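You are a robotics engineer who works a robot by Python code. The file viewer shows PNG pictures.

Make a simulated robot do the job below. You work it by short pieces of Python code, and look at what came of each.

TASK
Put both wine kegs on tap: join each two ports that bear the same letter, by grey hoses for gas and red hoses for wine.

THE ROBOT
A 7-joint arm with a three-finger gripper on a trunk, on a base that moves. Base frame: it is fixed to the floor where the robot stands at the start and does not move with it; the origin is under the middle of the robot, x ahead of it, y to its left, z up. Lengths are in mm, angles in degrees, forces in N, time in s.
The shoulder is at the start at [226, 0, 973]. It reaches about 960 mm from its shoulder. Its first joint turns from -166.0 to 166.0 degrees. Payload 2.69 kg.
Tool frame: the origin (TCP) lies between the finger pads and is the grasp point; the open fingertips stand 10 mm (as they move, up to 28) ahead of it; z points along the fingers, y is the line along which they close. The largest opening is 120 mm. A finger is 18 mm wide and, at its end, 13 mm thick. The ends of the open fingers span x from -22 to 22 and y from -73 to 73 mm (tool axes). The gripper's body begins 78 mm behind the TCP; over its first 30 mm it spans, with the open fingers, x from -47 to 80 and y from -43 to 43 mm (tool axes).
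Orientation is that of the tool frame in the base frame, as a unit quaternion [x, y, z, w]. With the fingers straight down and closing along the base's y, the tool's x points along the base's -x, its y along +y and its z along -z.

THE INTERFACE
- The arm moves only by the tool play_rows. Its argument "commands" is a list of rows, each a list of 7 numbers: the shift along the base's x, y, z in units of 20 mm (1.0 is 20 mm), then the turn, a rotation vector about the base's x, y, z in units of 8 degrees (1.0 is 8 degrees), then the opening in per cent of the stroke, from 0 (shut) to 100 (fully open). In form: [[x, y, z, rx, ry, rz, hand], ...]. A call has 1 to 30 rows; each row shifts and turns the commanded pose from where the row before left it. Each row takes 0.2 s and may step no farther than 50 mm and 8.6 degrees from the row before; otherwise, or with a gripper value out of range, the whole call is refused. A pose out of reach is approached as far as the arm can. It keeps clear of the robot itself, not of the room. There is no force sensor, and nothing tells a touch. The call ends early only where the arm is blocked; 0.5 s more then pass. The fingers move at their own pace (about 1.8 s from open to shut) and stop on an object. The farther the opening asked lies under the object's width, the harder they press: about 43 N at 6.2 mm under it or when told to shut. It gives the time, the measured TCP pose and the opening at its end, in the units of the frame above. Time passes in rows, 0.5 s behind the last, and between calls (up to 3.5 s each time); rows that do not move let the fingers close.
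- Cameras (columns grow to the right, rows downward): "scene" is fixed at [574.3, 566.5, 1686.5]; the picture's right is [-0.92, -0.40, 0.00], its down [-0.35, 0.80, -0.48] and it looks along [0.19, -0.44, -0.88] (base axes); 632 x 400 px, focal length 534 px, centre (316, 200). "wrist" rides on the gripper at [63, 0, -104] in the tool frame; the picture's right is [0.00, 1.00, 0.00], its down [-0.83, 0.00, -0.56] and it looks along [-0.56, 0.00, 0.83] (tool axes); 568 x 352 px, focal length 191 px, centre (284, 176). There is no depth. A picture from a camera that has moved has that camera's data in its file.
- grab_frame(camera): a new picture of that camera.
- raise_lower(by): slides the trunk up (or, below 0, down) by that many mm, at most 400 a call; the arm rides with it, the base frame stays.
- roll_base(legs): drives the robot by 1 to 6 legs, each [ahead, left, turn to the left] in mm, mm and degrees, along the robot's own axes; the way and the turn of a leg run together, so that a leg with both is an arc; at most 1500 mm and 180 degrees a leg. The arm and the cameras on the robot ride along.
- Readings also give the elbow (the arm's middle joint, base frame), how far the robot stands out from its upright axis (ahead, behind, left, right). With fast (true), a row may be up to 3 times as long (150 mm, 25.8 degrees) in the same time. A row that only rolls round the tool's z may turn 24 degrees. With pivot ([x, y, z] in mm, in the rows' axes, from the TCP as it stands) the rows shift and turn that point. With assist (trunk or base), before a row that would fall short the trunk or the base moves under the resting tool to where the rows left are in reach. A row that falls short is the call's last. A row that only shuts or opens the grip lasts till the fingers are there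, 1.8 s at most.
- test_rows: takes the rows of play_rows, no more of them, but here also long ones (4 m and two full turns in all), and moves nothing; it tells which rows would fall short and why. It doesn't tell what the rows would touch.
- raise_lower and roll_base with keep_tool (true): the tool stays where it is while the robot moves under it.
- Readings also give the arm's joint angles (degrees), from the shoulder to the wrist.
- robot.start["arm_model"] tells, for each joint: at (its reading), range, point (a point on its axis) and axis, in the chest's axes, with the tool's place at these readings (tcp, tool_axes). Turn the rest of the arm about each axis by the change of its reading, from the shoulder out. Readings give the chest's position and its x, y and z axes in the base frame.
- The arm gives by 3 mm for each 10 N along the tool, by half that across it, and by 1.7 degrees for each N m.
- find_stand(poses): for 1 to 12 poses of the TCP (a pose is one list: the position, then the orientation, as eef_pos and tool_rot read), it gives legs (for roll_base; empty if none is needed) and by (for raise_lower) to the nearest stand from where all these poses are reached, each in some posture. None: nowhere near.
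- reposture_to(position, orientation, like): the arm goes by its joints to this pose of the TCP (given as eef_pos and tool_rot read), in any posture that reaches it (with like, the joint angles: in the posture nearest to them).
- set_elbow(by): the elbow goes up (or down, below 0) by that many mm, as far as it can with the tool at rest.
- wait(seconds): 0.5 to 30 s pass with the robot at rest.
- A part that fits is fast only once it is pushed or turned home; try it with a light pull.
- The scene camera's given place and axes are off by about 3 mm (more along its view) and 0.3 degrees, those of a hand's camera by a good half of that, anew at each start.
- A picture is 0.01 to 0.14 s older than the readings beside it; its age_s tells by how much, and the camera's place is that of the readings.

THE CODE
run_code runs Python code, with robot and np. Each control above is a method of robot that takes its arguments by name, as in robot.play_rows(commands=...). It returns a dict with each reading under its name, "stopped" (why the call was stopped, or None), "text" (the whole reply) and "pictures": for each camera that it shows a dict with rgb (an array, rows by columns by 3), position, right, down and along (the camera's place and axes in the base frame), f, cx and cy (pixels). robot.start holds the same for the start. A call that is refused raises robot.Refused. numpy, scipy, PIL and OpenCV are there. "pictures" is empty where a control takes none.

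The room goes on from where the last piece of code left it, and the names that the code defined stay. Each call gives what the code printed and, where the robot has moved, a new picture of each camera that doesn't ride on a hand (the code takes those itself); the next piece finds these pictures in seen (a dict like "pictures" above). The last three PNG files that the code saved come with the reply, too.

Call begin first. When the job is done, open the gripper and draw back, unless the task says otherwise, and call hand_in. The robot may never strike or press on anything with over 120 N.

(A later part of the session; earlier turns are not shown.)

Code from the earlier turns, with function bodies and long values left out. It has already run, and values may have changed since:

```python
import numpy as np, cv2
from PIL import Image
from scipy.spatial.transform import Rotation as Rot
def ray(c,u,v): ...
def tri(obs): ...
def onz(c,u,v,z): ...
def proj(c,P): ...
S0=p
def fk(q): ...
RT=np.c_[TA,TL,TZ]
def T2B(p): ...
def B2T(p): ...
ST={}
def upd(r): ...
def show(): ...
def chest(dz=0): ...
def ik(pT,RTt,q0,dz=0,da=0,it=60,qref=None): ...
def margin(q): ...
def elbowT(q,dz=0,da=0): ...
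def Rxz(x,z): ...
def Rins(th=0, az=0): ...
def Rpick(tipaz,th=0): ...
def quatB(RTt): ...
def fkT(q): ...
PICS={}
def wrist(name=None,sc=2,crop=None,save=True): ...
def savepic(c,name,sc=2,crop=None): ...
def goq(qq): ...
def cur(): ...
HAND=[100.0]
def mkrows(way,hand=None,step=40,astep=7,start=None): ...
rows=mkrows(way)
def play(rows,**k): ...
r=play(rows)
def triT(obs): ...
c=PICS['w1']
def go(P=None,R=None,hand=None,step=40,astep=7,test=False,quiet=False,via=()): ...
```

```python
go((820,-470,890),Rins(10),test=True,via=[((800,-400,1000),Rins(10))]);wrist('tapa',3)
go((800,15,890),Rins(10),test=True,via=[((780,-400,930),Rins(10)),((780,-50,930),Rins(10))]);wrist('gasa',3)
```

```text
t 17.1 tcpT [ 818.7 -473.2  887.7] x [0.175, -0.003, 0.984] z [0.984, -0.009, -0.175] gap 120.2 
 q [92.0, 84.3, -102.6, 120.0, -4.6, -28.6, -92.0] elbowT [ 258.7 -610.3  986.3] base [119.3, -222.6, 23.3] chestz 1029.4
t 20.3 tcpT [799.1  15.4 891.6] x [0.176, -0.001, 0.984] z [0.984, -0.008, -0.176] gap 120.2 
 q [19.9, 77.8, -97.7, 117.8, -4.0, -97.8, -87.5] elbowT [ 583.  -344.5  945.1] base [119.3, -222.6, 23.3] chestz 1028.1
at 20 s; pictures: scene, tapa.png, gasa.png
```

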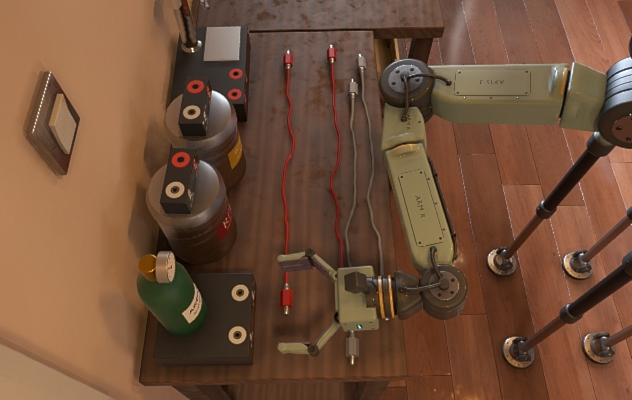

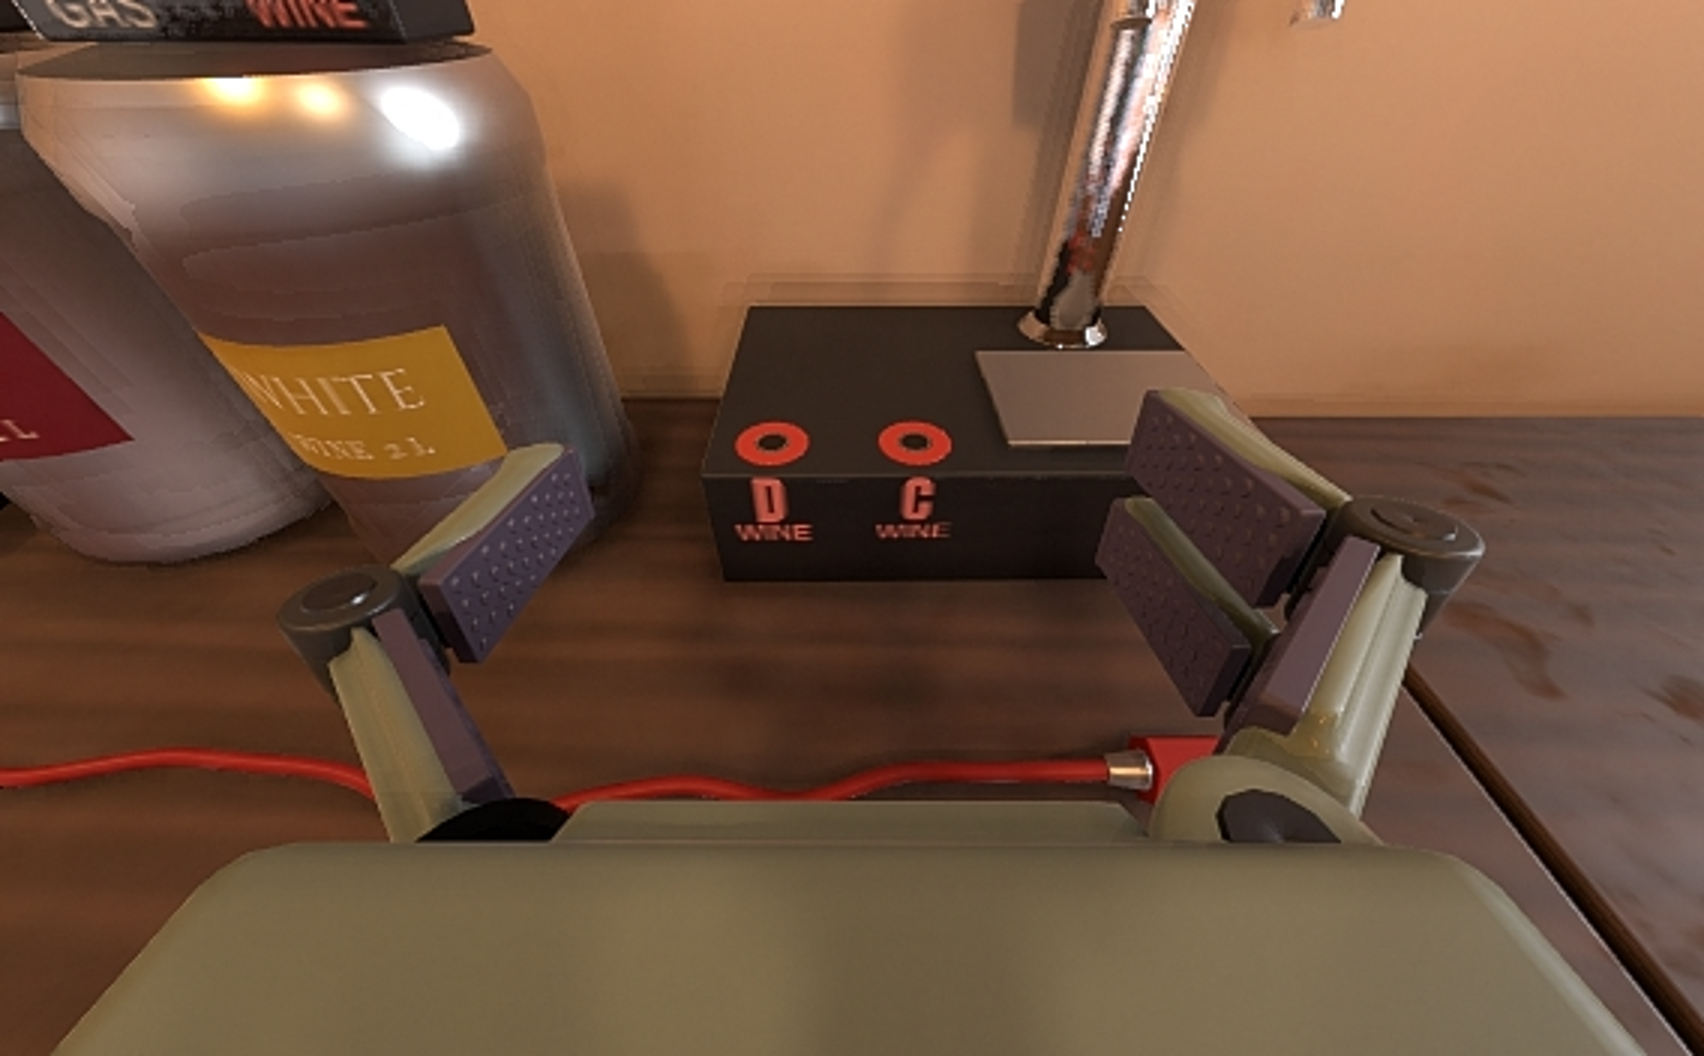

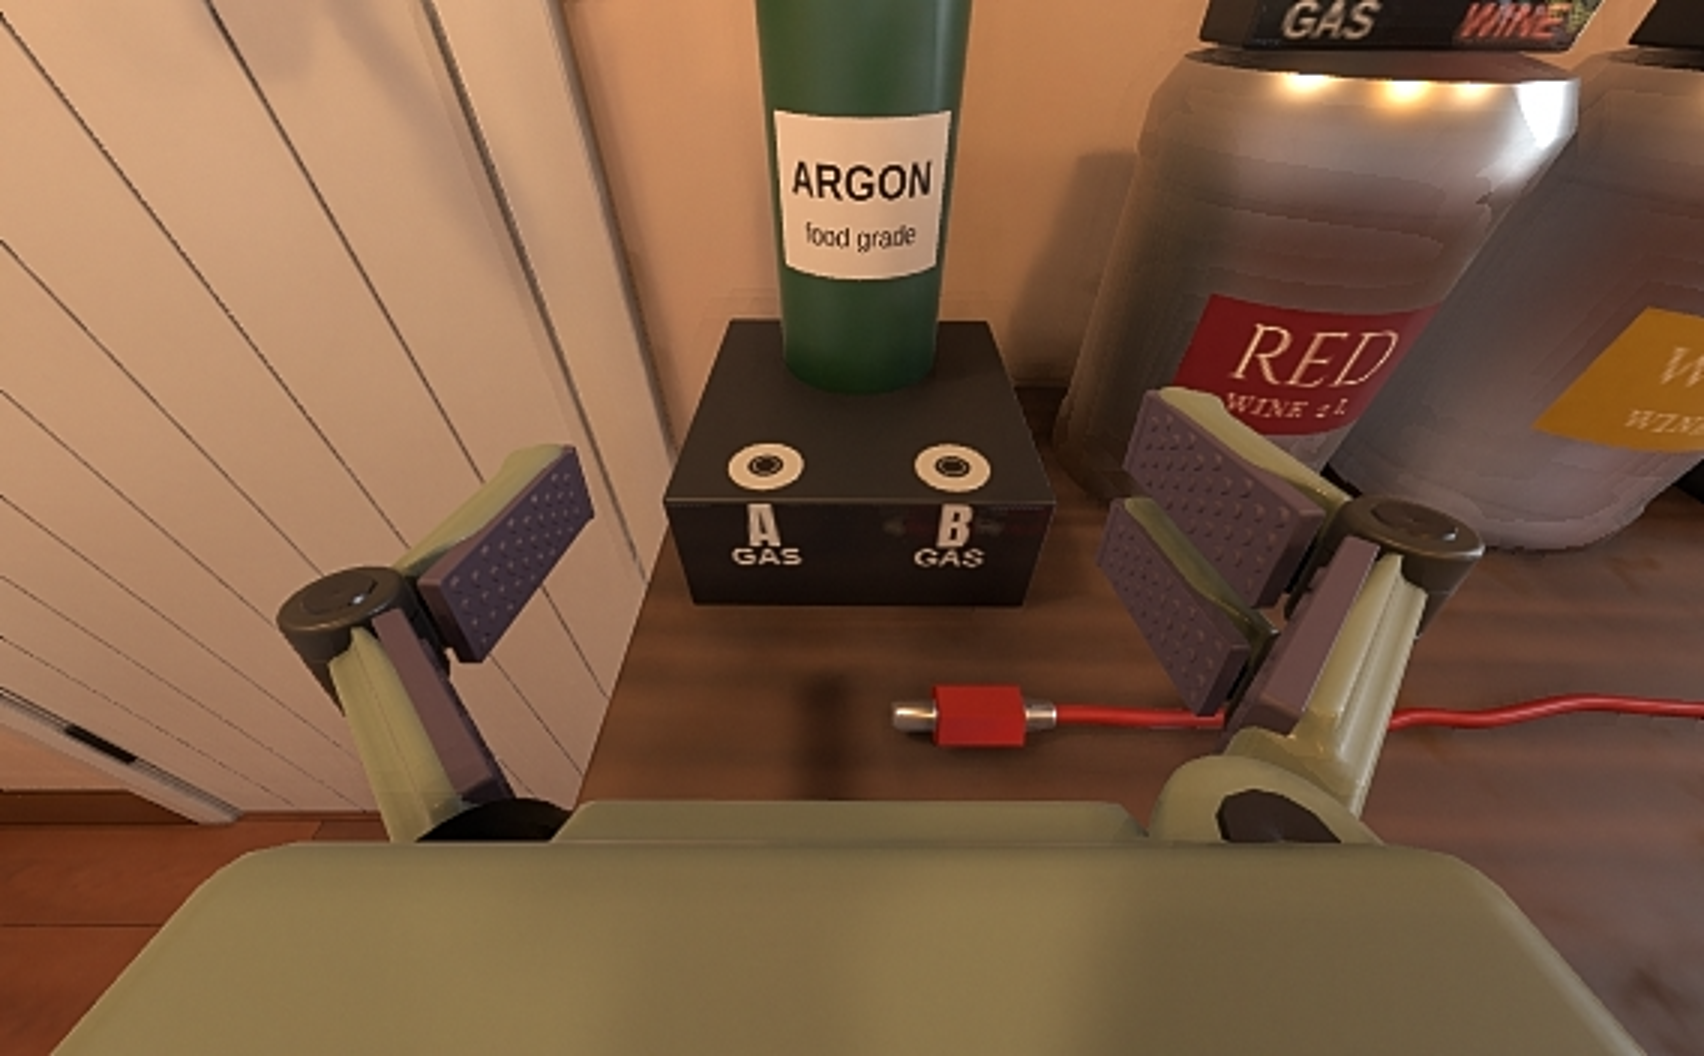

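```python
from scipy.ndimage import map_coordinates, gaussian_filter
from scipy.optimize import least_squares
def camT(c):
    return dict(position=B2T(c['position']),right=B2T(c['right']),down=B2T(c['down']),along=B2T(c['along']),f=c['f'],cx=c['cx'],cy=c['cy'])
def projT(c,P):
    k=camT(c);q=np.array(P,float)-k['position'];z=q@k['along']
    return np.stack([k['cx']+k['f']*(q@k['right'])/z,k['cy']+k['f']*(q@k['down'])/z],-1)
def onzT(c,u,v,z): return B2T(onz(c,u,v,z))
def samp(c,uv,ch=None):
    im=c['rgb'].astype(float)
    if ch is not None: return map_coordinates(im[...,ch],[uv[...,1]-.5,uv[...,0]-.5],order=1,mode='nearest')
    return np.stack([map_coordinates(im[...,k],[uv[...,1]-.5,uv[...,0]-.5],order=3,mode='nearest') for k in range(3)],-1)
def rect(c,P,ha=25,hl=25,res=0.2):
    a=np.arange(ha,-ha,-res);l=np.arange(hl,-hl,-res)
    A,L=np.meshgrid(a,l,indexing='ij');G=np.stack([P[0]+A,P[1]+L,0*A+P[2]],-1)
    return np.clip(samp(c,projT(c,G)),0,255).astype(np.uint8)
def ringfit(c,P,r0=14,angs=None,search=True):
    P=np.array(P,float).copy()
    th=np.radians(np.arange(0,360,6) if angs is None else np.array(angs))
    D=np.stack([np.cos(th),np.sin(th),0*th],-1)
    if search:
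        best=None
        for da in np.arange(-8,8.1,1):
            for dl in np.arange(-8,8.1,1):
                Q=P+[da,dl,0]
                sc=np.mean(samp(c,projT(c,Q+D*(r0-2.5)),0)-samp(c,projT(c,Q+D*(r0+2.5)),0))
                if best is None or sc>best[0]: best=(sc,Q)
        P=best[1]
    rr=r0
    for it in range(3):
        rs=np.arange(rr-3.5,rr+3.5,0.1)
        V=samp(c,projT(c,P+D[:,None,:]*rs[None,:,None]),0)
        pts=[]
        for i in range(len(th)):
            v=V[i];hi=v[:10].mean();lo=v[-10:].mean()
            if hi-lo<50: continue
            m=(hi+lo)/2;j=np.where((v[:-1]>=m)&(v[1:]<m))[0]
            if len(j)!=1: continue
            j=j[0];pts.append((P+D[i]*(rs[j]+0.1*(v[j]-m)/(v[j]-v[j+1])))[:2])
        pts=np.array(pts)
        if len(pts)<10: return None
        f=least_squares(lambda x:np.linalg.norm(pts-x[:2],axis=1)-x[2],[P[0],P[1],rr],loss='soft_l1',f_scale=0.2)
        P[:2]=f.x[:2];rr=f.x[2]
    return P,rr,len(pts),float(np.std(f.fun))
PORT={'gA':(879.7,51.1,834),'gB':(878.6,-19.3,834),'kA':(963.6,-130.6,988),'kC':(960.3,-185.1,988),'kB':(951,-276,988),'kD':(949.5,-330.6,988),'tD':(909.4,-442,835),'tC':(910.3,-497.7,835)}
PICS['S0']=S0
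vis={'gA':['S0','w1','k2a','gasa'],'gB':['S0','w1','k2a','gasa'],'kA':['S0','w1','k1a','k2a'],'kC':['S0','w1','k1a'],'kB':['S0','k2a'],'kD':['S0','k2a'],'tD':['S0','k1a','k2a','tapa'],'tC':['S0','w1','k1a','tapa']}
for n in PORT:
    obs=[]
    for pn in vis[n]:
        f=ringfit(PICS[pn],PORT[n])
        if f is None: print(n,pn,None);continue
        print(n,pn,f[0],round(f[1],2),f[2],round(f[3],2));obs.append((PICS[pn],*projT(PICS[pn],f[0])))
    print('  =>',*triT(obs))
Image.fromarray(np.hstack([rect(PICS['gasa'],PORT['gA'],res=.1),rect(PICS['k1a'],PORT['kA'],res=.1),rect(PICS['tapa'],PORT['tD'],res=.1)])).save('rect.png')
savepic(PICS['gasa'],'plug',12,(285,215,375,260))
```

```text
gA S0 [878.2  51.7 834. ] 14.21 60 0.11
gA w1 [880.8  51.  834. ] 14.25 60 0.17
gA k2a [882.2  55.  834. ] 14.22 60 0.17
gA gasa [885.3  49.2 834. ] 14.58 60 0.13
  => [879.7  50.1 837. ] [3.0, 0.9, 1.3, 2.0]
gB S0 [877.5 -18.8 834. ] 14.21 60 0.12
gB w1 [880.2 -20.  834. ] 14.24 60 0.16
gB k2a [881.3 -16.5 834. ] 14.23 60 0.13
gB gasa [884.4 -23.5 834. ] 14.63 60 0.17
  => [878.7 -20.5 837.3] [3.1, 0.9, 1.3, 2.0]
kA S0 [ 961.9 -129.1  988. ] 14.23 60 0.12
kA w1 [ 965.  -131.5  988. ] 14.23 60 0.21
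kA k1a [ 966.8 -131.7  988. ] 14.45 60 0.13
kA k2a [ 968.4 -126.9  988. ] 14.45 60 0.21
  => [ 963.3 -131.   989.7] [2.8, 1.0, 1.3, 1.5]
kC S0 [ 958.8 -183.4  988. ] 14.19 60 0.09
kC w1 [ 961.9 -186.2  988. ] 14.26 60 0.14
kC k1a [ 963.4 -187.1  988. ] 14.45 60 0.13
  => [ 959.9 -185.6  989. ] [2.5, 0.9, 1.6]
kB S0 [ 950.5 -276.3  988. ] 14.21 60 0.14
kB k2a [ 956.5 -277.9  988. ] 14.46 60 0.15
  => [ 951.6 -277.3  989.6] [2.1, 2.1]
kD S0 [ 949.1 -330.5  988. ] 14.23 60 0.11
kD k2a [ 955.1 -333.7  988. ] 14.46 60 0.13
  => [ 949.9 -331.6  989.9] [2.2, 2.2]
tD S0 [ 909.4 -442.1  835. ] 14.16 60 0.14
tD k1a [ 910.8 -448.7  835. ] 14.2 53 0.15
tD k2a [ 912.8 -446.7  835. ] 14.28 60 0.12
tD tapa [ 916.1 -442.8  835. ] 14.55 60 0.12
  => [ 909.7 -443.4  838.6] [3.3, 1.4, 1.7, 0.8]
tC S0 [ 909.7 -497.3  835. ] 14.04 60 0.15
tC w1 [ 912.1 -502.3  835. ] 14.1 60 0.13
tC k1a [ 911.1 -504.7  835. ] 14.06 60 0.13
tC tapa [ 916.4 -500.   835. ] 14.57 60 0.14
  => [ 909.5 -498.2  838.9] [3.2, 0.8, 1.3, 1.2]
at 20 s; pictures: rect.png, plug.png
```

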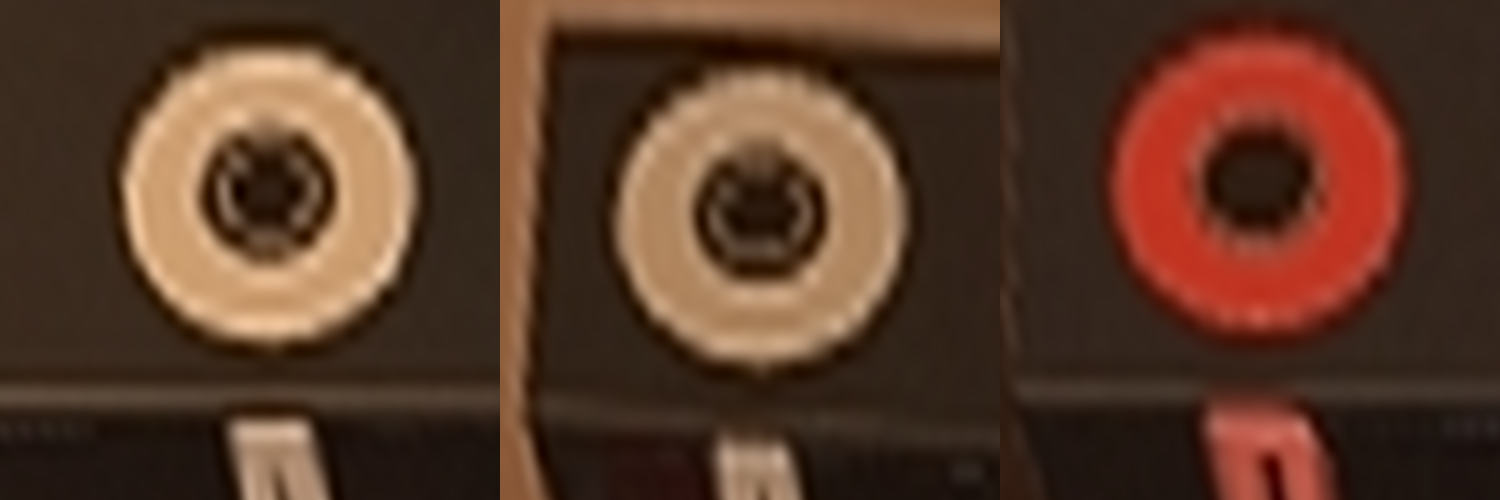

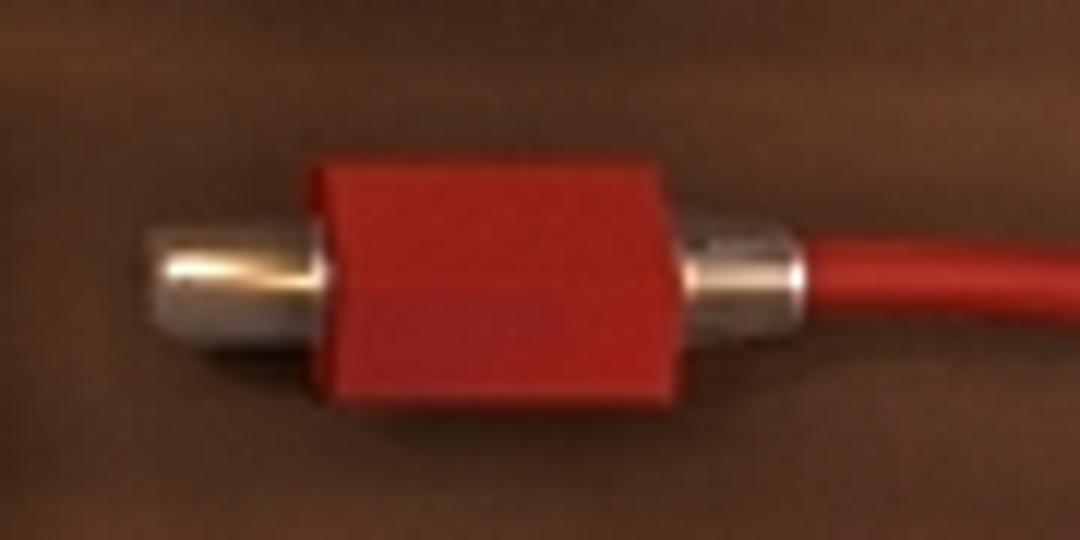

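```python
def ona(c,u,v,a):
    o,d=ray(c,u,v);o=B2T(o);d=B2T(d);return o+d*(a-o[0])/d[0]
for pn,top,bot,z in [('tapa',(900,476),(900,580),838),('gasa',(860,500),(860,604),837.5)]:
    c=PICS[pn];t=onzT(c,top[0]/3,top[1]/3,z);print(t,ona(c,bot[0]/3,bot[1]/3,t[0]))
c=PICS['k2a']
print('spout',triT([(c,1597/3,524/3),(PICS['tapa'],1318/3,18/3)]))
for a in (930,950,970): print(a,ona(c,1600/3,297/3,a),ona(c,1597/3,524/3,a))
def simpath(way,q=None,n=8):
    q=np.array(ST['joint angles'] if q is None else q);P0,R0_=cur()
    for P1,R1 in way:
        P1=np.array(P1,float);rv=Rot.from_matrix(R1@R0_.T).as_rotvec()
        for t in np.linspace(0,1,n+1)[1:]:
            q,e=ik(P0+(P1-P0)*t,Rot.from_rotvec(rv*t).as_matrix()@R0_,q)
        print(P1,np.round(q),round(e,3),'elb',elbowT(q),'wr',fkT(q)[2][5]);P0,R0_=P1,R1
way=[((760,-200,960),Rins(10)),((770,-450,930),Rins(50,20)),((790,-570,900),Rpick(-90,5)),((800,-570,820),Rpick(-90,5))]
simpath(way)
rows=mkrows(way[:3]);print(len(rows),robot.test_rows(commands=rows[:30])['text'])
```

```text
[ 891.1 -492.1  838. ] [ 891.1 -495.7  780.1]
[860.8  12.9 837.5] [860.8  12.1 778.6]
spout (array([ 952.3, -612. ,  961.3]), [0.1, 0.1])
930 [ 930.  -499.6 1063.4] [ 930.  -572.4  982.2]
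950 [ 950.  -525.5 1055.5] [ 950.  -608.   963.5]
970 [ 970.  -551.5 1047.6] [ 970.  -643.7  944.8]
[ 760. -200.  960.] [ 61.  85. -94. 144.   4. -82. -93.] 0.0 elb [ 442.1 -551.4  997.1] wr [ 528.2 -200.  1000.9]
[ 770. -450.  930.] [  87.   92.  -79.  111.   94.  -59. -172.] 0.074 elb [ 288.1 -609.7 1048.7] wr [ 627.8 -501.8 1110.3]
[ 790. -570.  900.] [  63.   98.  -84.   69.   90.  -99. -172.] 1.608 elb [ 432.1 -555.1 1079.3] wr [ 789.6 -549.1 1134.5]
[ 800. -570.  820.] [  62.   94.  -92.   69.   90.  -90. -172.] 1.597 elb [ 437.8 -554.6 1054.8] wr [ 799.5 -549.1 1054.5]
25 would fall short: row 13, 14, 15, 16, 17, 18, 19, 20, 21, 22, 23, 24, 25 (row 13: joint 7 at its end (1 is at the shoulder); short by 15.0 mm and 3.0 degrees; another posture of the arm reaches the last pose; with assist the robot looks for a place from which the rows are in reach)
at 20 s; pictures: scene
```

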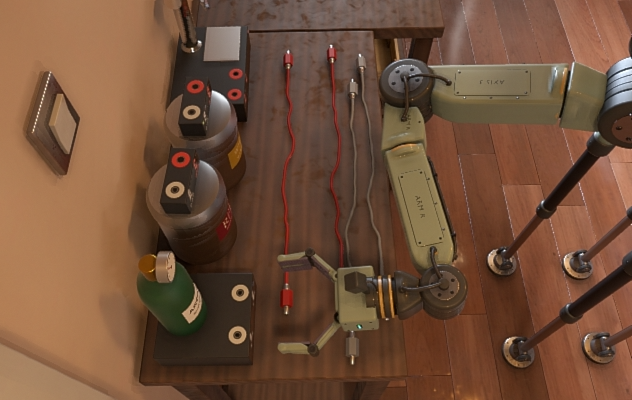

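```python
def jway(qa,qb,n=10,verbose=True):
    qa=np.array(qa,float);qb=np.array(qb,float);way=[]
    for t in np.linspace(0,1,n+1)[1:]:
        qq=qa+(qb-qa)*t;P_,R_,pts=fkT(qq);way.append((P_,R_))
        if verbose: print(np.round(qq),P_,'z',np.round(R_[:,2],2).tolist(),'x',np.round(R_[:,0],2).tolist(),'elb',pts[3],'wr',pts[5])
    return way
qa,e=ik((780,-480,980),Rins(15),[90,90,-95,125,0,-35,-90],qref=np.array([90,92,-95,125,0,-35,-90]));print(qa,e)
qb,e=ik((780,-560,890),Rpick(-90,5),[63,98,-84,69,-90,99,-80],qref=np.array([63,105,-90,69,-90,99,-80]));print(qb,e)
w=jway(qa,qb)
```

```text
[ 98.2 106.4 -96.3 126.8  13.9 -24.6 -87.5] 1.4946108566904982e-15
[ 64.7  99.6 -87.7  74.  -86.4  95.5 -81.6] 8.670253163411299e-16
[ 95. 106. -95. 122.   4. -13. -87.] [ 805.9 -446.2 1006.1] z [0.96, 0.19, -0.19] x [0.16, 0.15, 0.98] elb [ 242.1 -600.6 1122.5] wr [ 579.  -490.4 1050.2]
[ 91. 105. -95. 116.  -6.  -1. -86.] [ 820.1 -414.6 1017.4] z [0.92, 0.36, -0.18] x [0.07, 0.29, 0.95] elb [ 262.5 -601.  1118.8] wr [ 604.7 -499.6 1059.9]
[ 88. 104. -94. 111. -16.  11. -86.] [ 826.1 -390.6 1013.8] z [0.83, 0.5, -0.24] x [-0.0, 0.44, 0.9] elb [ 283.  -600.2 1115.2] wr [ 629.7 -507.7 1069.7]
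[ 85. 104. -93. 106. -26.  23. -85.] [ 827.3 -378.3  997.4] z [0.74, 0.58, -0.35] x [-0.06, 0.57, 0.82] elb [ 303.4 -598.1 1111.5] wr [ 653.9 -514.8 1079.4]
[ 81. 103. -92. 100. -36.  35. -85.] [ 825.8 -380.3  972.4] z [0.63, 0.6, -0.49] x [-0.1, 0.7, 0.71] elb [ 323.6 -594.8 1107.8] wr [ 677.3 -520.9 1088.9]
[ 78. 102. -91.  95. -46.  47. -84.] [ 822.8 -397.4  944. ] z [0.52, 0.55, -0.65] x [-0.12, 0.81, 0.58] elb [ 343.7 -590.3 1104.1] wr [ 699.7 -526.2 1097.8]
[ 75. 102. -90.  90. -56.  59. -83.] [ 817.9 -427.9  917.6] z [0.41, 0.44, -0.8] x [-0.12, 0.9, 0.43] elb [ 363.5 -584.5 1100.4] wr [ 721.2 -530.7 1106. ]
[ 71. 101. -89.  85. -66.  71. -83.] [ 809.9 -468.6  897.8] z [0.29, 0.28, -0.92] x [-0.1, 0.96, 0.26] elb [ 383.  -577.6 1096.7] wr [ 741.8 -534.4 1113.3]
[ 68. 100. -89.  79. -76.  84. -82.] [ 797.6 -514.6  888.1] z [0.15, 0.1, -0.98] x [-0.05, 0.99, 0.09] elb [ 402.1 -569.4 1092.9] wr [ 761.4 -537.3 1119.6]
[ 65. 100. -88.  74. -86.  96. -82.] [ 780. -560.  890.] z [-0.0, -0.09, -1.0] x [-0.0, 1.0, -0.09] elb [ 420.6 -560.2 1089.2] wr [ 780.1 -539.5 1124.5]
at 20 s; pictures: none, as the robot has not moved
```

```python
qa,e=ik((765,-480,980),Rins(15),qa,qref=np.array([90,100,-95,125,0,-35,-90]))
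go((765,-480,980),Rins(15),hand=38,via=[((780,-20,960),Rins(10)),((780,-300,970),Rins(12))],test=True)
def goj(qb,n=10,hand=None,verbose=False,step=40,astep=7):
    if hand is not None: HAND[0]=hand
    w=jway(ST['joint angles'],qb,n,verbose)
    rows=mkrows(w,step=step,astep=astep)
    t=robot.test_rows(commands=rows[:30])['text']
    if 'every row is in reach' not in t: print('TEST:',t);return None
    r=play(rows);show();return r
goj(qb)
c=wrist('p1',3)
```

```text
t 23.7 tcpT [ 765.  -482.3  979.4] x [0.252, 0.003, 0.968] z [0.968, 0.012, -0.252] gap 45.4 
 q [101.6, 94.4, -91.8, 128.9, 26.8, -27.1, -110.4] elbowT [ 197.4 -607.7 1065.3] base [119.3, -222.7, 23.3] chestz 1038.0
t 30.5 tcpT [ 779.9 -556.9  901.2] x [-0.002, 0.995, -0.096] z [0.002, -0.096, -0.995] gap 45.4 
 q [63.5, 112.1, -103.1, 74.5, -70.7, 84.6, -83.4] elbowT [ 420.9 -543.5 1154.9] base [119.3, -222.6, 23.3] chestz 1029.0
at 30 s; pictures: scene, p1.png
```

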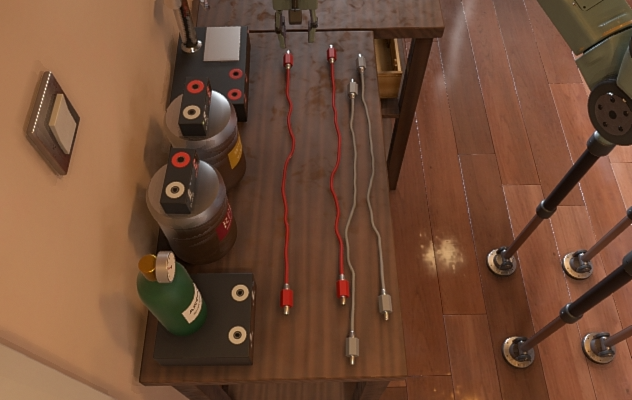

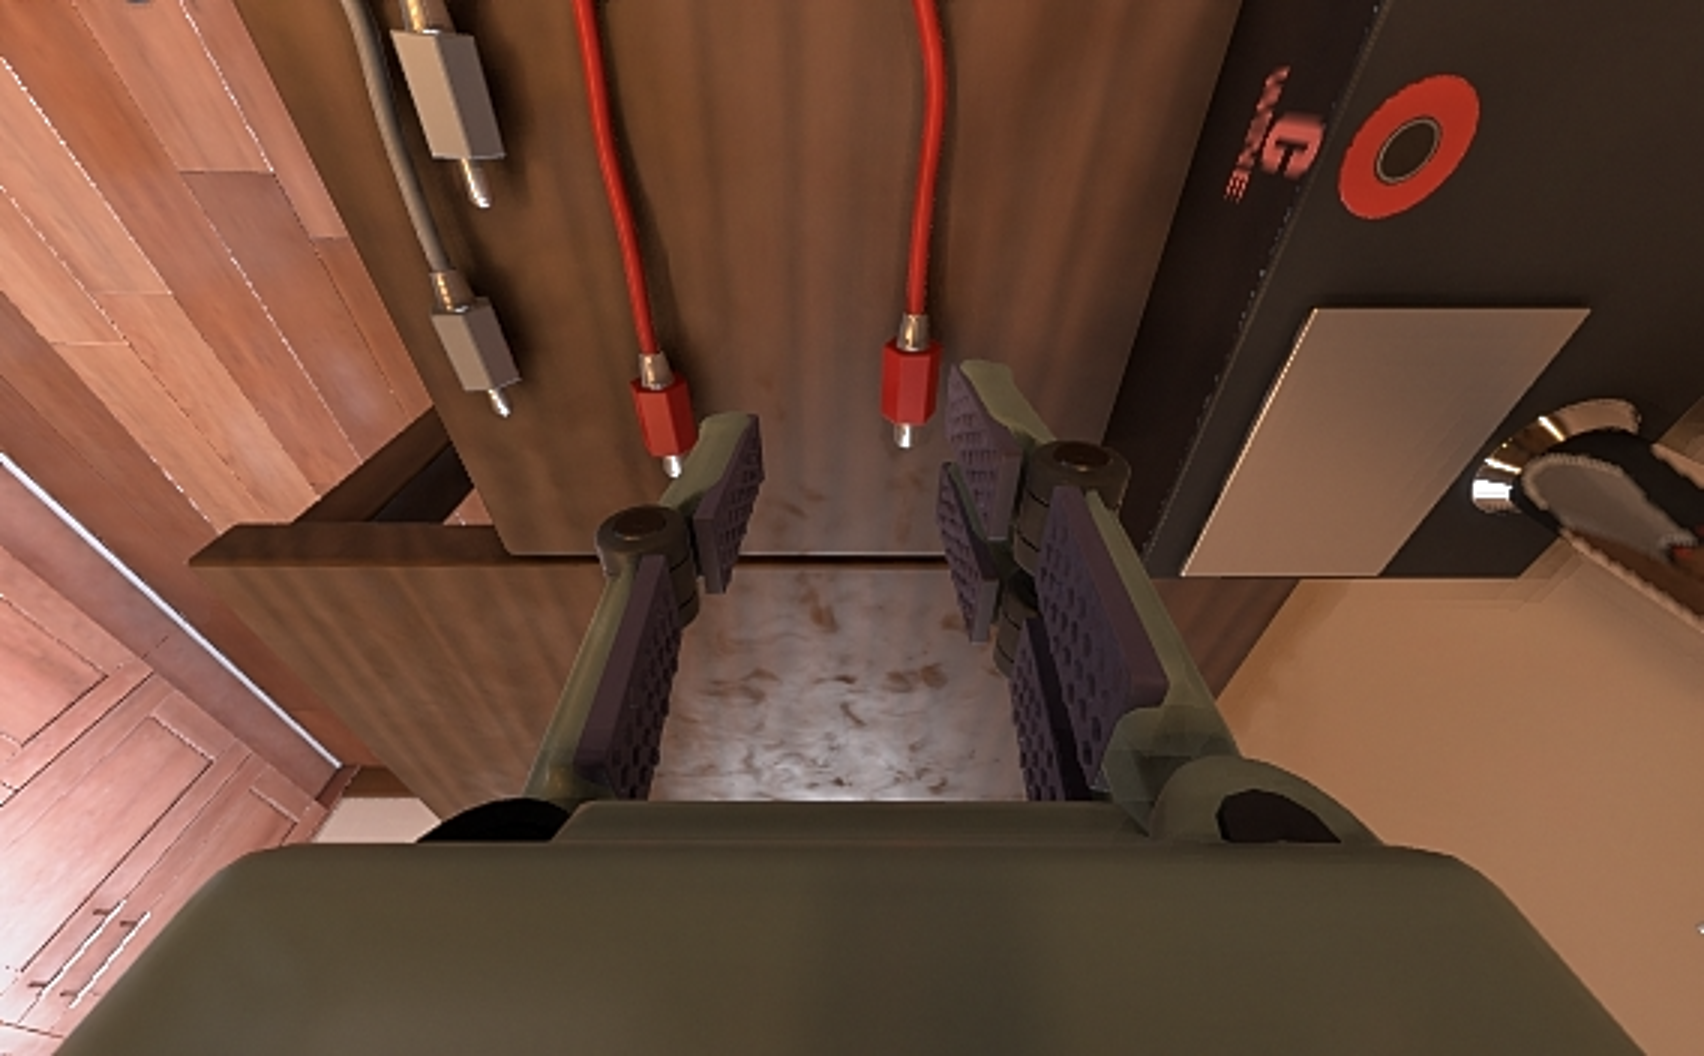

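```python
CAMP=np.array([63,0,-104.]);ang=np.arctan2(0.5568,0.8307)
CR=np.array([0,1.,0]);CD=np.array([-np.cos(ang),0,-np.sin(ang)]);CA=np.array([-np.sin(ang),0,np.cos(ang)]);F=190.6
def rayTool(u,v): return CA+CR*(u-284)/F+CD*(v-176)/F
def toolon(u,v,ax,val):
    d=rayTool(u,v);return CAMP+d*(val-CAMP[ax])/d[ax]
def projTool(P):
    q=np.array(P,float)-CAMP;z=q@CA
    return np.stack([284+F*(q@CR)/z,176+F*(q@CD)/z],-1)
print('thumb tip',toolon(756/3,414/3,0,9),'low',toolon(764/3,476/3,0,-9))
print('upper tip',toolon(949/3,365/3,0,22),'lower fin top',toolon(946/3,463/3,0,-4))
c=PICS['p1'];print(onzT(c,911/3,381/3,790), onzT(c,903/3,447/3,790),onzT(c,915/3,316/3,790))
go((802,-572,850),Rpick(-90,5));c=wrist('p2',8,(210,80,360,230))
```

```text
thumb tip [  9.  -23.2  26. ] low [ -9.  -23.   27.9]
upper tip [22.  21.7 22.8] lower fin top [-4.  23.8 25.5]
[ 804. -580.  790.] [ 802.8 -609.8  790. ] [ 803.6 -555.   790. ]
t 31.4 tcpT [ 801.4 -573.   849.7] x [-0.002, 0.996, -0.084] z [-0.001, -0.084, -0.996] gap 45.4 
 q [59.5, 106.4, -106.2, 67.3, -73.3, 82.4, -86.5] elbowT [ 441.3 -536.7 1119.9] base [119.3, -222.6, 23.3] chestz 1029.0
at 31 s; pictures: scene, p2.png
```

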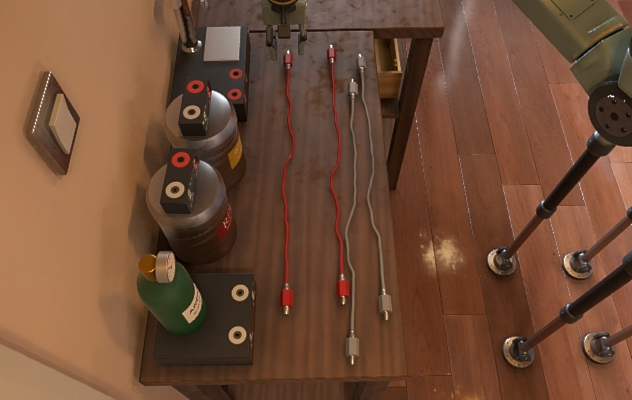

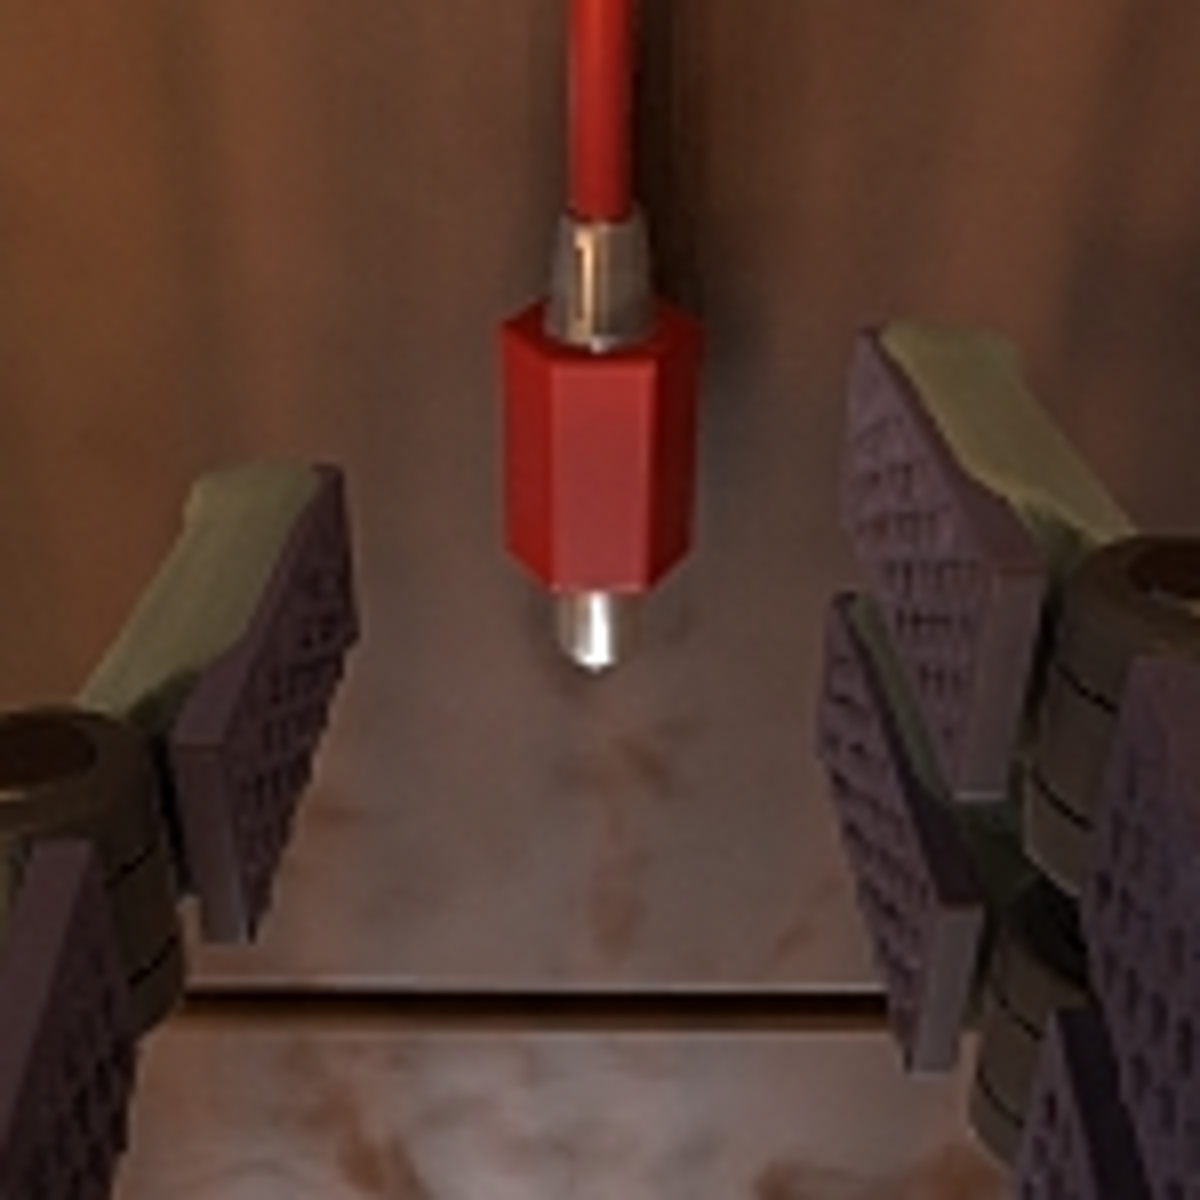

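```python
np.set_printoptions(precision=2,suppress=True)
c=PICS['p2']
def cp(x,y,sc=8,o=(210,80)): return (o[0]+x/sc,o[1]+y/sc)
for n,xy,z in [('rearL',(500,325),788.5),('rearR',(704,322),788.5),('frontL',(505,552),788.5),('frontR',(692,552),788.5),('toprL',(552,363),797.5),('toprR',(655,363),797.5),('topfL',(552,590),797.5),('topfR',(648,590),797.5),('tip',(592,668),790),('tipL',(558,630),788.5),('tipR',(626,630),788.5),('fer',(600,215),788.5)]:
    print(n,onzT(c,*cp(*xy),z))
for n,xy,x in [('thumb top',(342,466),9),('thumb low',(358,640),-9),('up top',(858,330),22),('up low',(842,520),4),('lo top',(833,598),-4),('lo low',(818,748),-22),('thumb rear',(220,745),9),('thumb rear low',(255,930),-9),('up rear',(995,572),22),('up rear low',(955,795),4),('lo rear',(938,905),-4),('lo rear low',(908,1070),-22)]:
    print(n,toolon(*cp(*xy),0,x),toolon(*cp(*xy),1,22.7*(1 if xy[0]>600 else -1)))
```

```text
rearL [ 792.54 -566.1   788.5 ]
rearR [ 814.74 -565.59  788.5 ]
frontL [ 792.26 -594.53  788.5 ]
frontR [ 814.8  -594.35  788.5 ]
toprL [ 798.41 -566.48  797.5 ]
toprR [ 809.17 -566.39  797.5 ]
topfL [ 798.14 -594.24  797.5 ]
topfR [ 809.26 -594.15  797.5 ]
tip [ 802.86 -610.4   790.  ]
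tipL [ 798.57 -605.69  788.5 ]
tipR [ 807.08 -605.62  788.5 ]
fer [ 803.32 -554.13  788.5 ]
thumb top [  9.   -22.57  25.53] [  8.69 -22.7   26.27]
thumb low [ -9.   -22.69  25.71] [ -9.04 -22.7   25.78]
up top [22.   22.48 23.65] [21.6 22.7 24.9]
up low [ 4.   22.94 24.9 ] [ 4.62 22.7  23.54]
lo top [-4.   22.81 24.86] [-3.66 22.7  24.22]
lo low [-22.    23.08  26.48] [-20.6   22.7   24.34]
thumb rear [  9.   -24.21 -20.75] [ 12.36 -22.7  -25.93]
thumb rear low [ -9.   -24.67 -17.88] [ -3.25 -22.7  -24.76]
up rear [ 22.    24.08 -21.8 ] [ 24.35  22.7  -26.51]
up rear low [  4.    24.58 -19.26] [  8.51  22.7  -25.73]
lo rear [ -4.    24.08 -21.16] [ -0.16  22.7  -25.91]
lo rear low [-22.    24.42 -19.11] [-16.01  22.7  -25.09]
at 31 s; pictures: none, as the robot has not moved
```

```python
go((803.5,-569.4,820),Rpick(-90,5),hand=32,step=15)
c=wrist('p3',8,(210,80,360,230))
print(c['tcp'])
```

```text
t 32.2 tcpT [ 806.21 -567.65  819.2 ] x [-0.002, 0.996, -0.084] z [-0.001, -0.084, -0.996] gap 38.6 
 q [58.7, 104.1, -107.5, 67.6, -74.9, 80.3, -85.4] elbowT [ 448.61 -539.95 1106.5 ] base [119.3, -222.6, 23.3] chestz 1029.0
[ 806.21 -567.65  819.2 ]
at 32 s; pictures: scene, p3.png
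```

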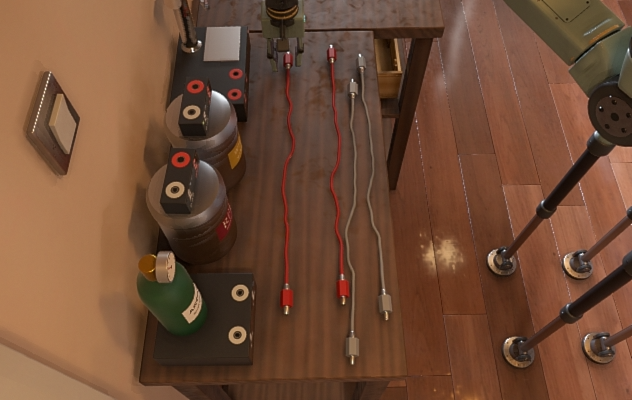

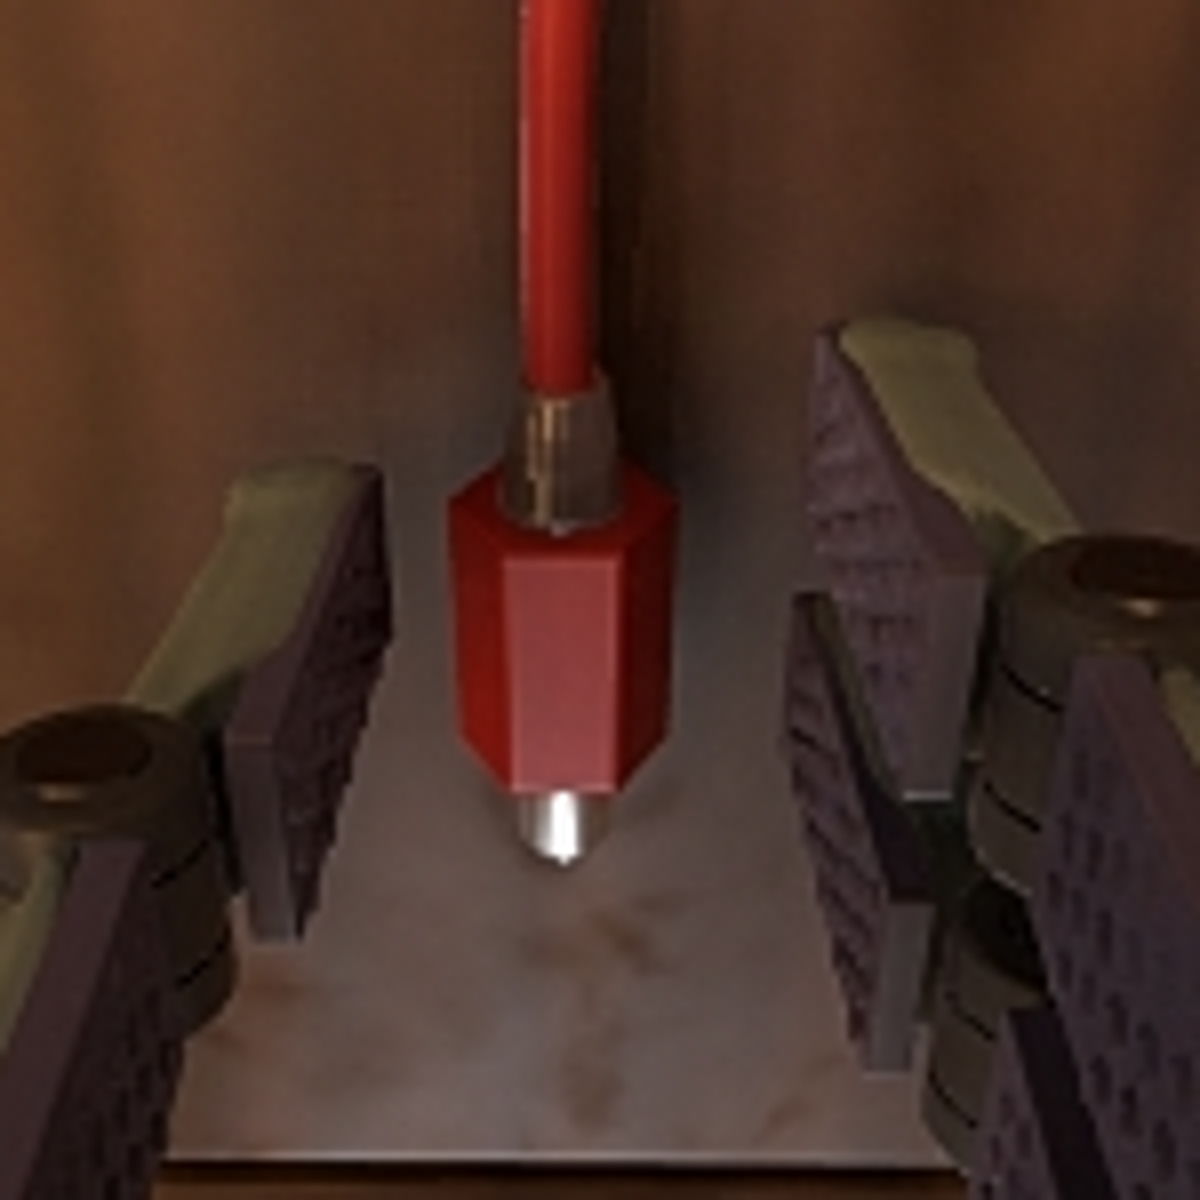

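```python
RC=11.1;LB=28.0
def hexpts(roll=0,rc=RC):
    # plug frame: x toward the hose, origin at the centre of the body's tip face; z as the tool's z
    an=np.radians(np.arange(6)*60+roll)
    ring=np.stack([0*an,-rc*np.cos(an),-rc*np.sin(an)],-1)  # 0: left, 1: top left, 2: top right, 3: right
    return ring,ring+[LB,0,0]
def pnp(front,rear,sc=8,o=(210,80),x0=(-23,0,23,0,0,0),rc=RC):
    def res(x):
        R=Rot.from_rotvec(np.radians(x[3:])).as_matrix();f,r=hexpts(rc=rc);e=[]
        for d,M in((front,f),(rear,r)):
            for k,xy in d.items(): e+=list(projTool(x[:3]+R@M[k])-np.array(cp(*xy,sc,o)))
        return np.array(e)
    f=least_squares(res,np.array(x0,float));return f.x,np.std(f.fun)
x,e=pnp({0:(460,742),1:(515,793),2:(614,793),3:(667,738)},{0:(447,502),1:(502,558),2:(622,556),3:(680,497)});print(x,e)
c=PICS['p3'];print(c['tcp']+c['R']@x[:3])
x2,e=pnp({0:(505,552),1:(552,590),2:(648,590),3:(692,552)},{0:(500,325),1:(552,363),2:(655,363),3:(704,322)});print(x2,e)
c=PICS['p2'];print(c['tcp']+c['R']@x2[:3])
c=PICS['p3']
for n,xy,z in [('rearL',(447,502),788.8),('rearR',(680,497),788.8),('frontL',(460,742),788.8),('frontR',(667,738),788.8)]: print(n,onzT(c,*cp(*xy),z))
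def mv(d,hand=None,n=1,rot=(0,0,0),pivot=None,hold=0):
    if hand is not None: HAND[0]=hand
    row=[*(RT@np.array(d,float)/n/20).tolist(),*(RT@np.array(rot,float)/n/8).tolist(),float(HAND[0])]
    k={} if pivot is None else {'pivot':(RT@np.array(pivot,float)).tolist()}
    P0,_=cur();r=play([row]*n+[[0,0,0,0,0,0,float(HAND[0])]]*hold,**k);P1,R1=cur()
    print('asked',np.array(d,float),'got',P1-P0,'tcp',P1,'x',np.round(R1[:,0],3).tolist(),'z',np.round(R1[:,2],3).tolist(),'gap',ST['finger_gap'],'chestz',ST['chest position'][2]);return r
mv((-2.5,-1.0,-5),n=2,hold=2)
mv((0,0,0),hold=2)
```

```text
[-24.99  -2.98  33.15   1.38   4.37   0.19] 0.35289617812971774
[ 803.26 -595.34  788.26]
[-17.34   0.81  63.01   1.06   4.4    0.43] 0.2109620803896001
[ 802.16 -595.58  788.36]
rearL [ 792.13 -567.4   788.8 ]
rearR [ 814.51 -566.7   788.8 ]
frontL [ 791.97 -596.5   788.8 ]
frontR [ 814.32 -595.78  788.8 ]
asked [-2.5 -1.  -5. ] got [-2.24 -1.07 -3.8 ] tcp [ 803.97 -568.72  815.4 ] x [0.007, 0.996, -0.084] z [-0.001, -0.084, -0.996] gap 38.6 chestz 1029.0
asked [0. 0. 0.] got [0.17 0.14 0.2 ] tcp [ 804.14 -568.58  815.6 ] x [0.007, 0.996, -0.084] z [-0.001, -0.084, -0.996] gap 38.6 chestz 1029.0
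at 34 s; pictures: scene
```

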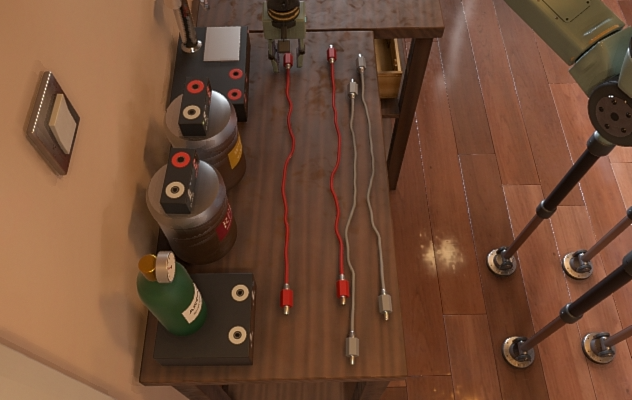

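```python
mv((-0.8,-1.8,-6.2),n=2,hold=2)
c=wrist('p4',8,(210,80,360,230))
```

```text
asked [-0.8 -1.8 -6.2] got [-0.32 -2.16 -5.2 ] tcp [ 803.82 -570.74  810.4 ] x [0.007, 0.997, -0.082] z [0.002, -0.082, -0.997] gap 38.6 chestz 1029.1
at 35 s; pictures: scene, p4.png
```

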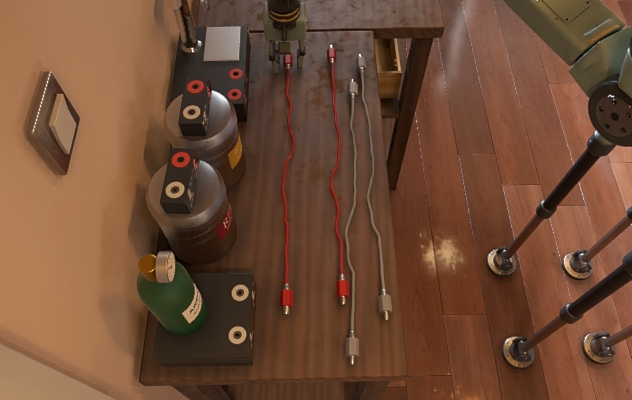

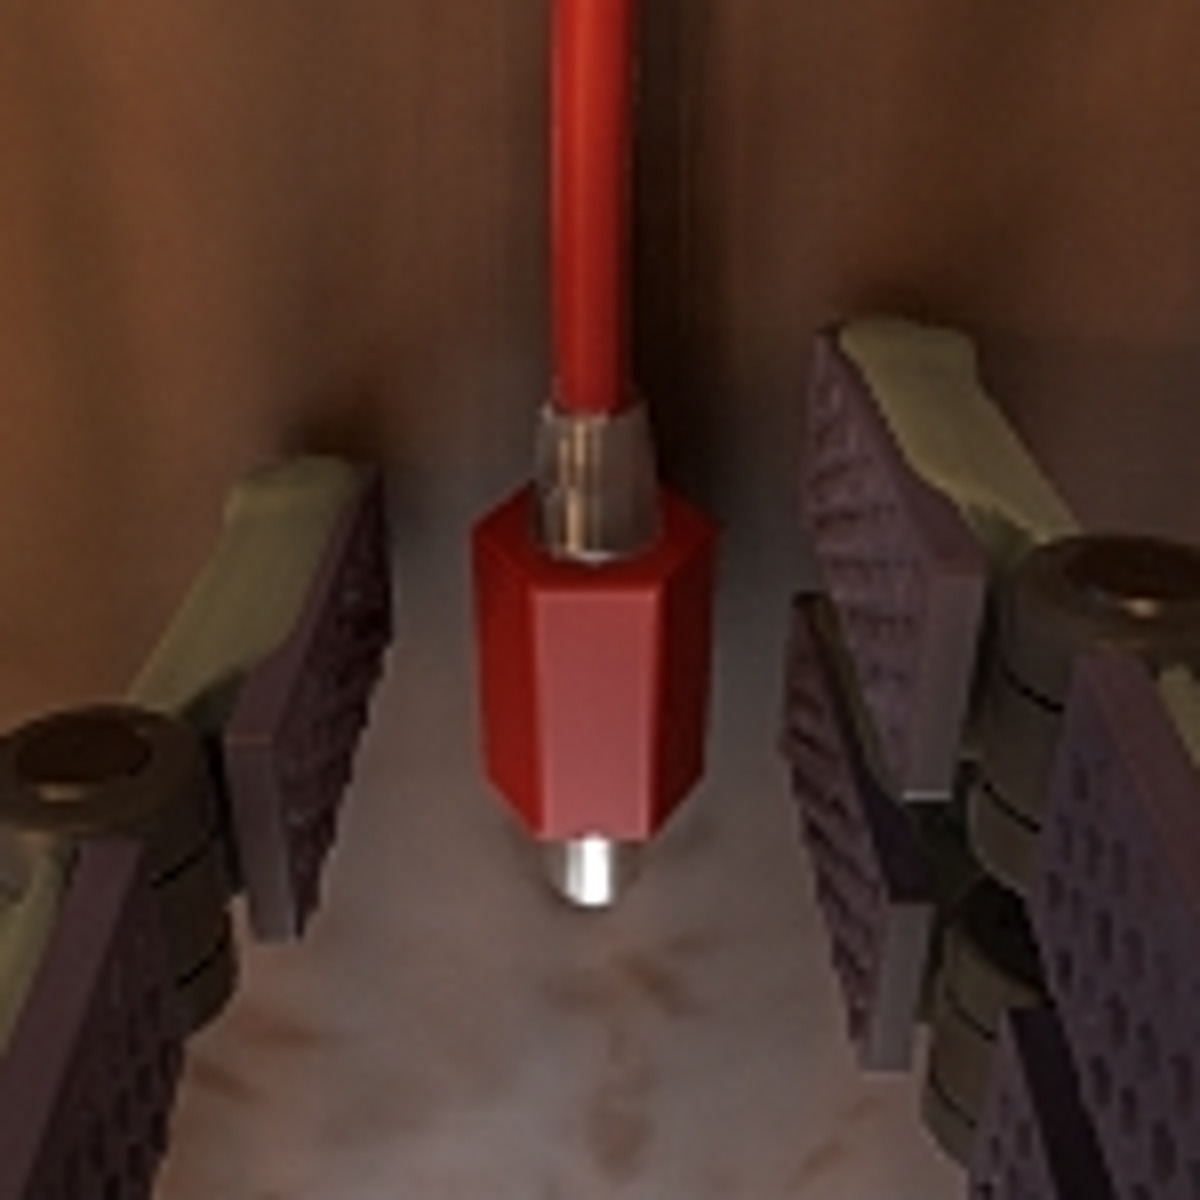

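```python
x,e=pnp({0:(486,778),1:(540,838),2:(648,838),3:(706,778)},{0:(471,527),1:(532,592),2:(660,590),3:(720,525)});print(x,e)
mv((-0.3,-0.8,-2.8),n=1,hold=2)
mv((0,0,0),hand=0,hold=2)
c=wrist('p5',8,(210,80,360,230))
```

```text
[-22.82   0.32  22.68  -0.01   4.85  -0.03] 0.3485087575087206
asked [-0.3 -0.8 -2.8] got [ 0.18 -0.08 -0.3 ] tcp [ 804.   -570.82  810.1 ] x [0.004, 0.997, -0.08] z [0.009, -0.08, -0.997] gap 38.6 chestz 1029.1
asked [0. 0. 0.] got [-0.38  0.61  0.  ] tcp [ 803.62 -570.21  810.1 ] x [0.01, 0.996, -0.089] z [0.009, -0.089, -0.996] gap 21.5 chestz 1029.0
at 37 s; pictures: scene, p5.png
```

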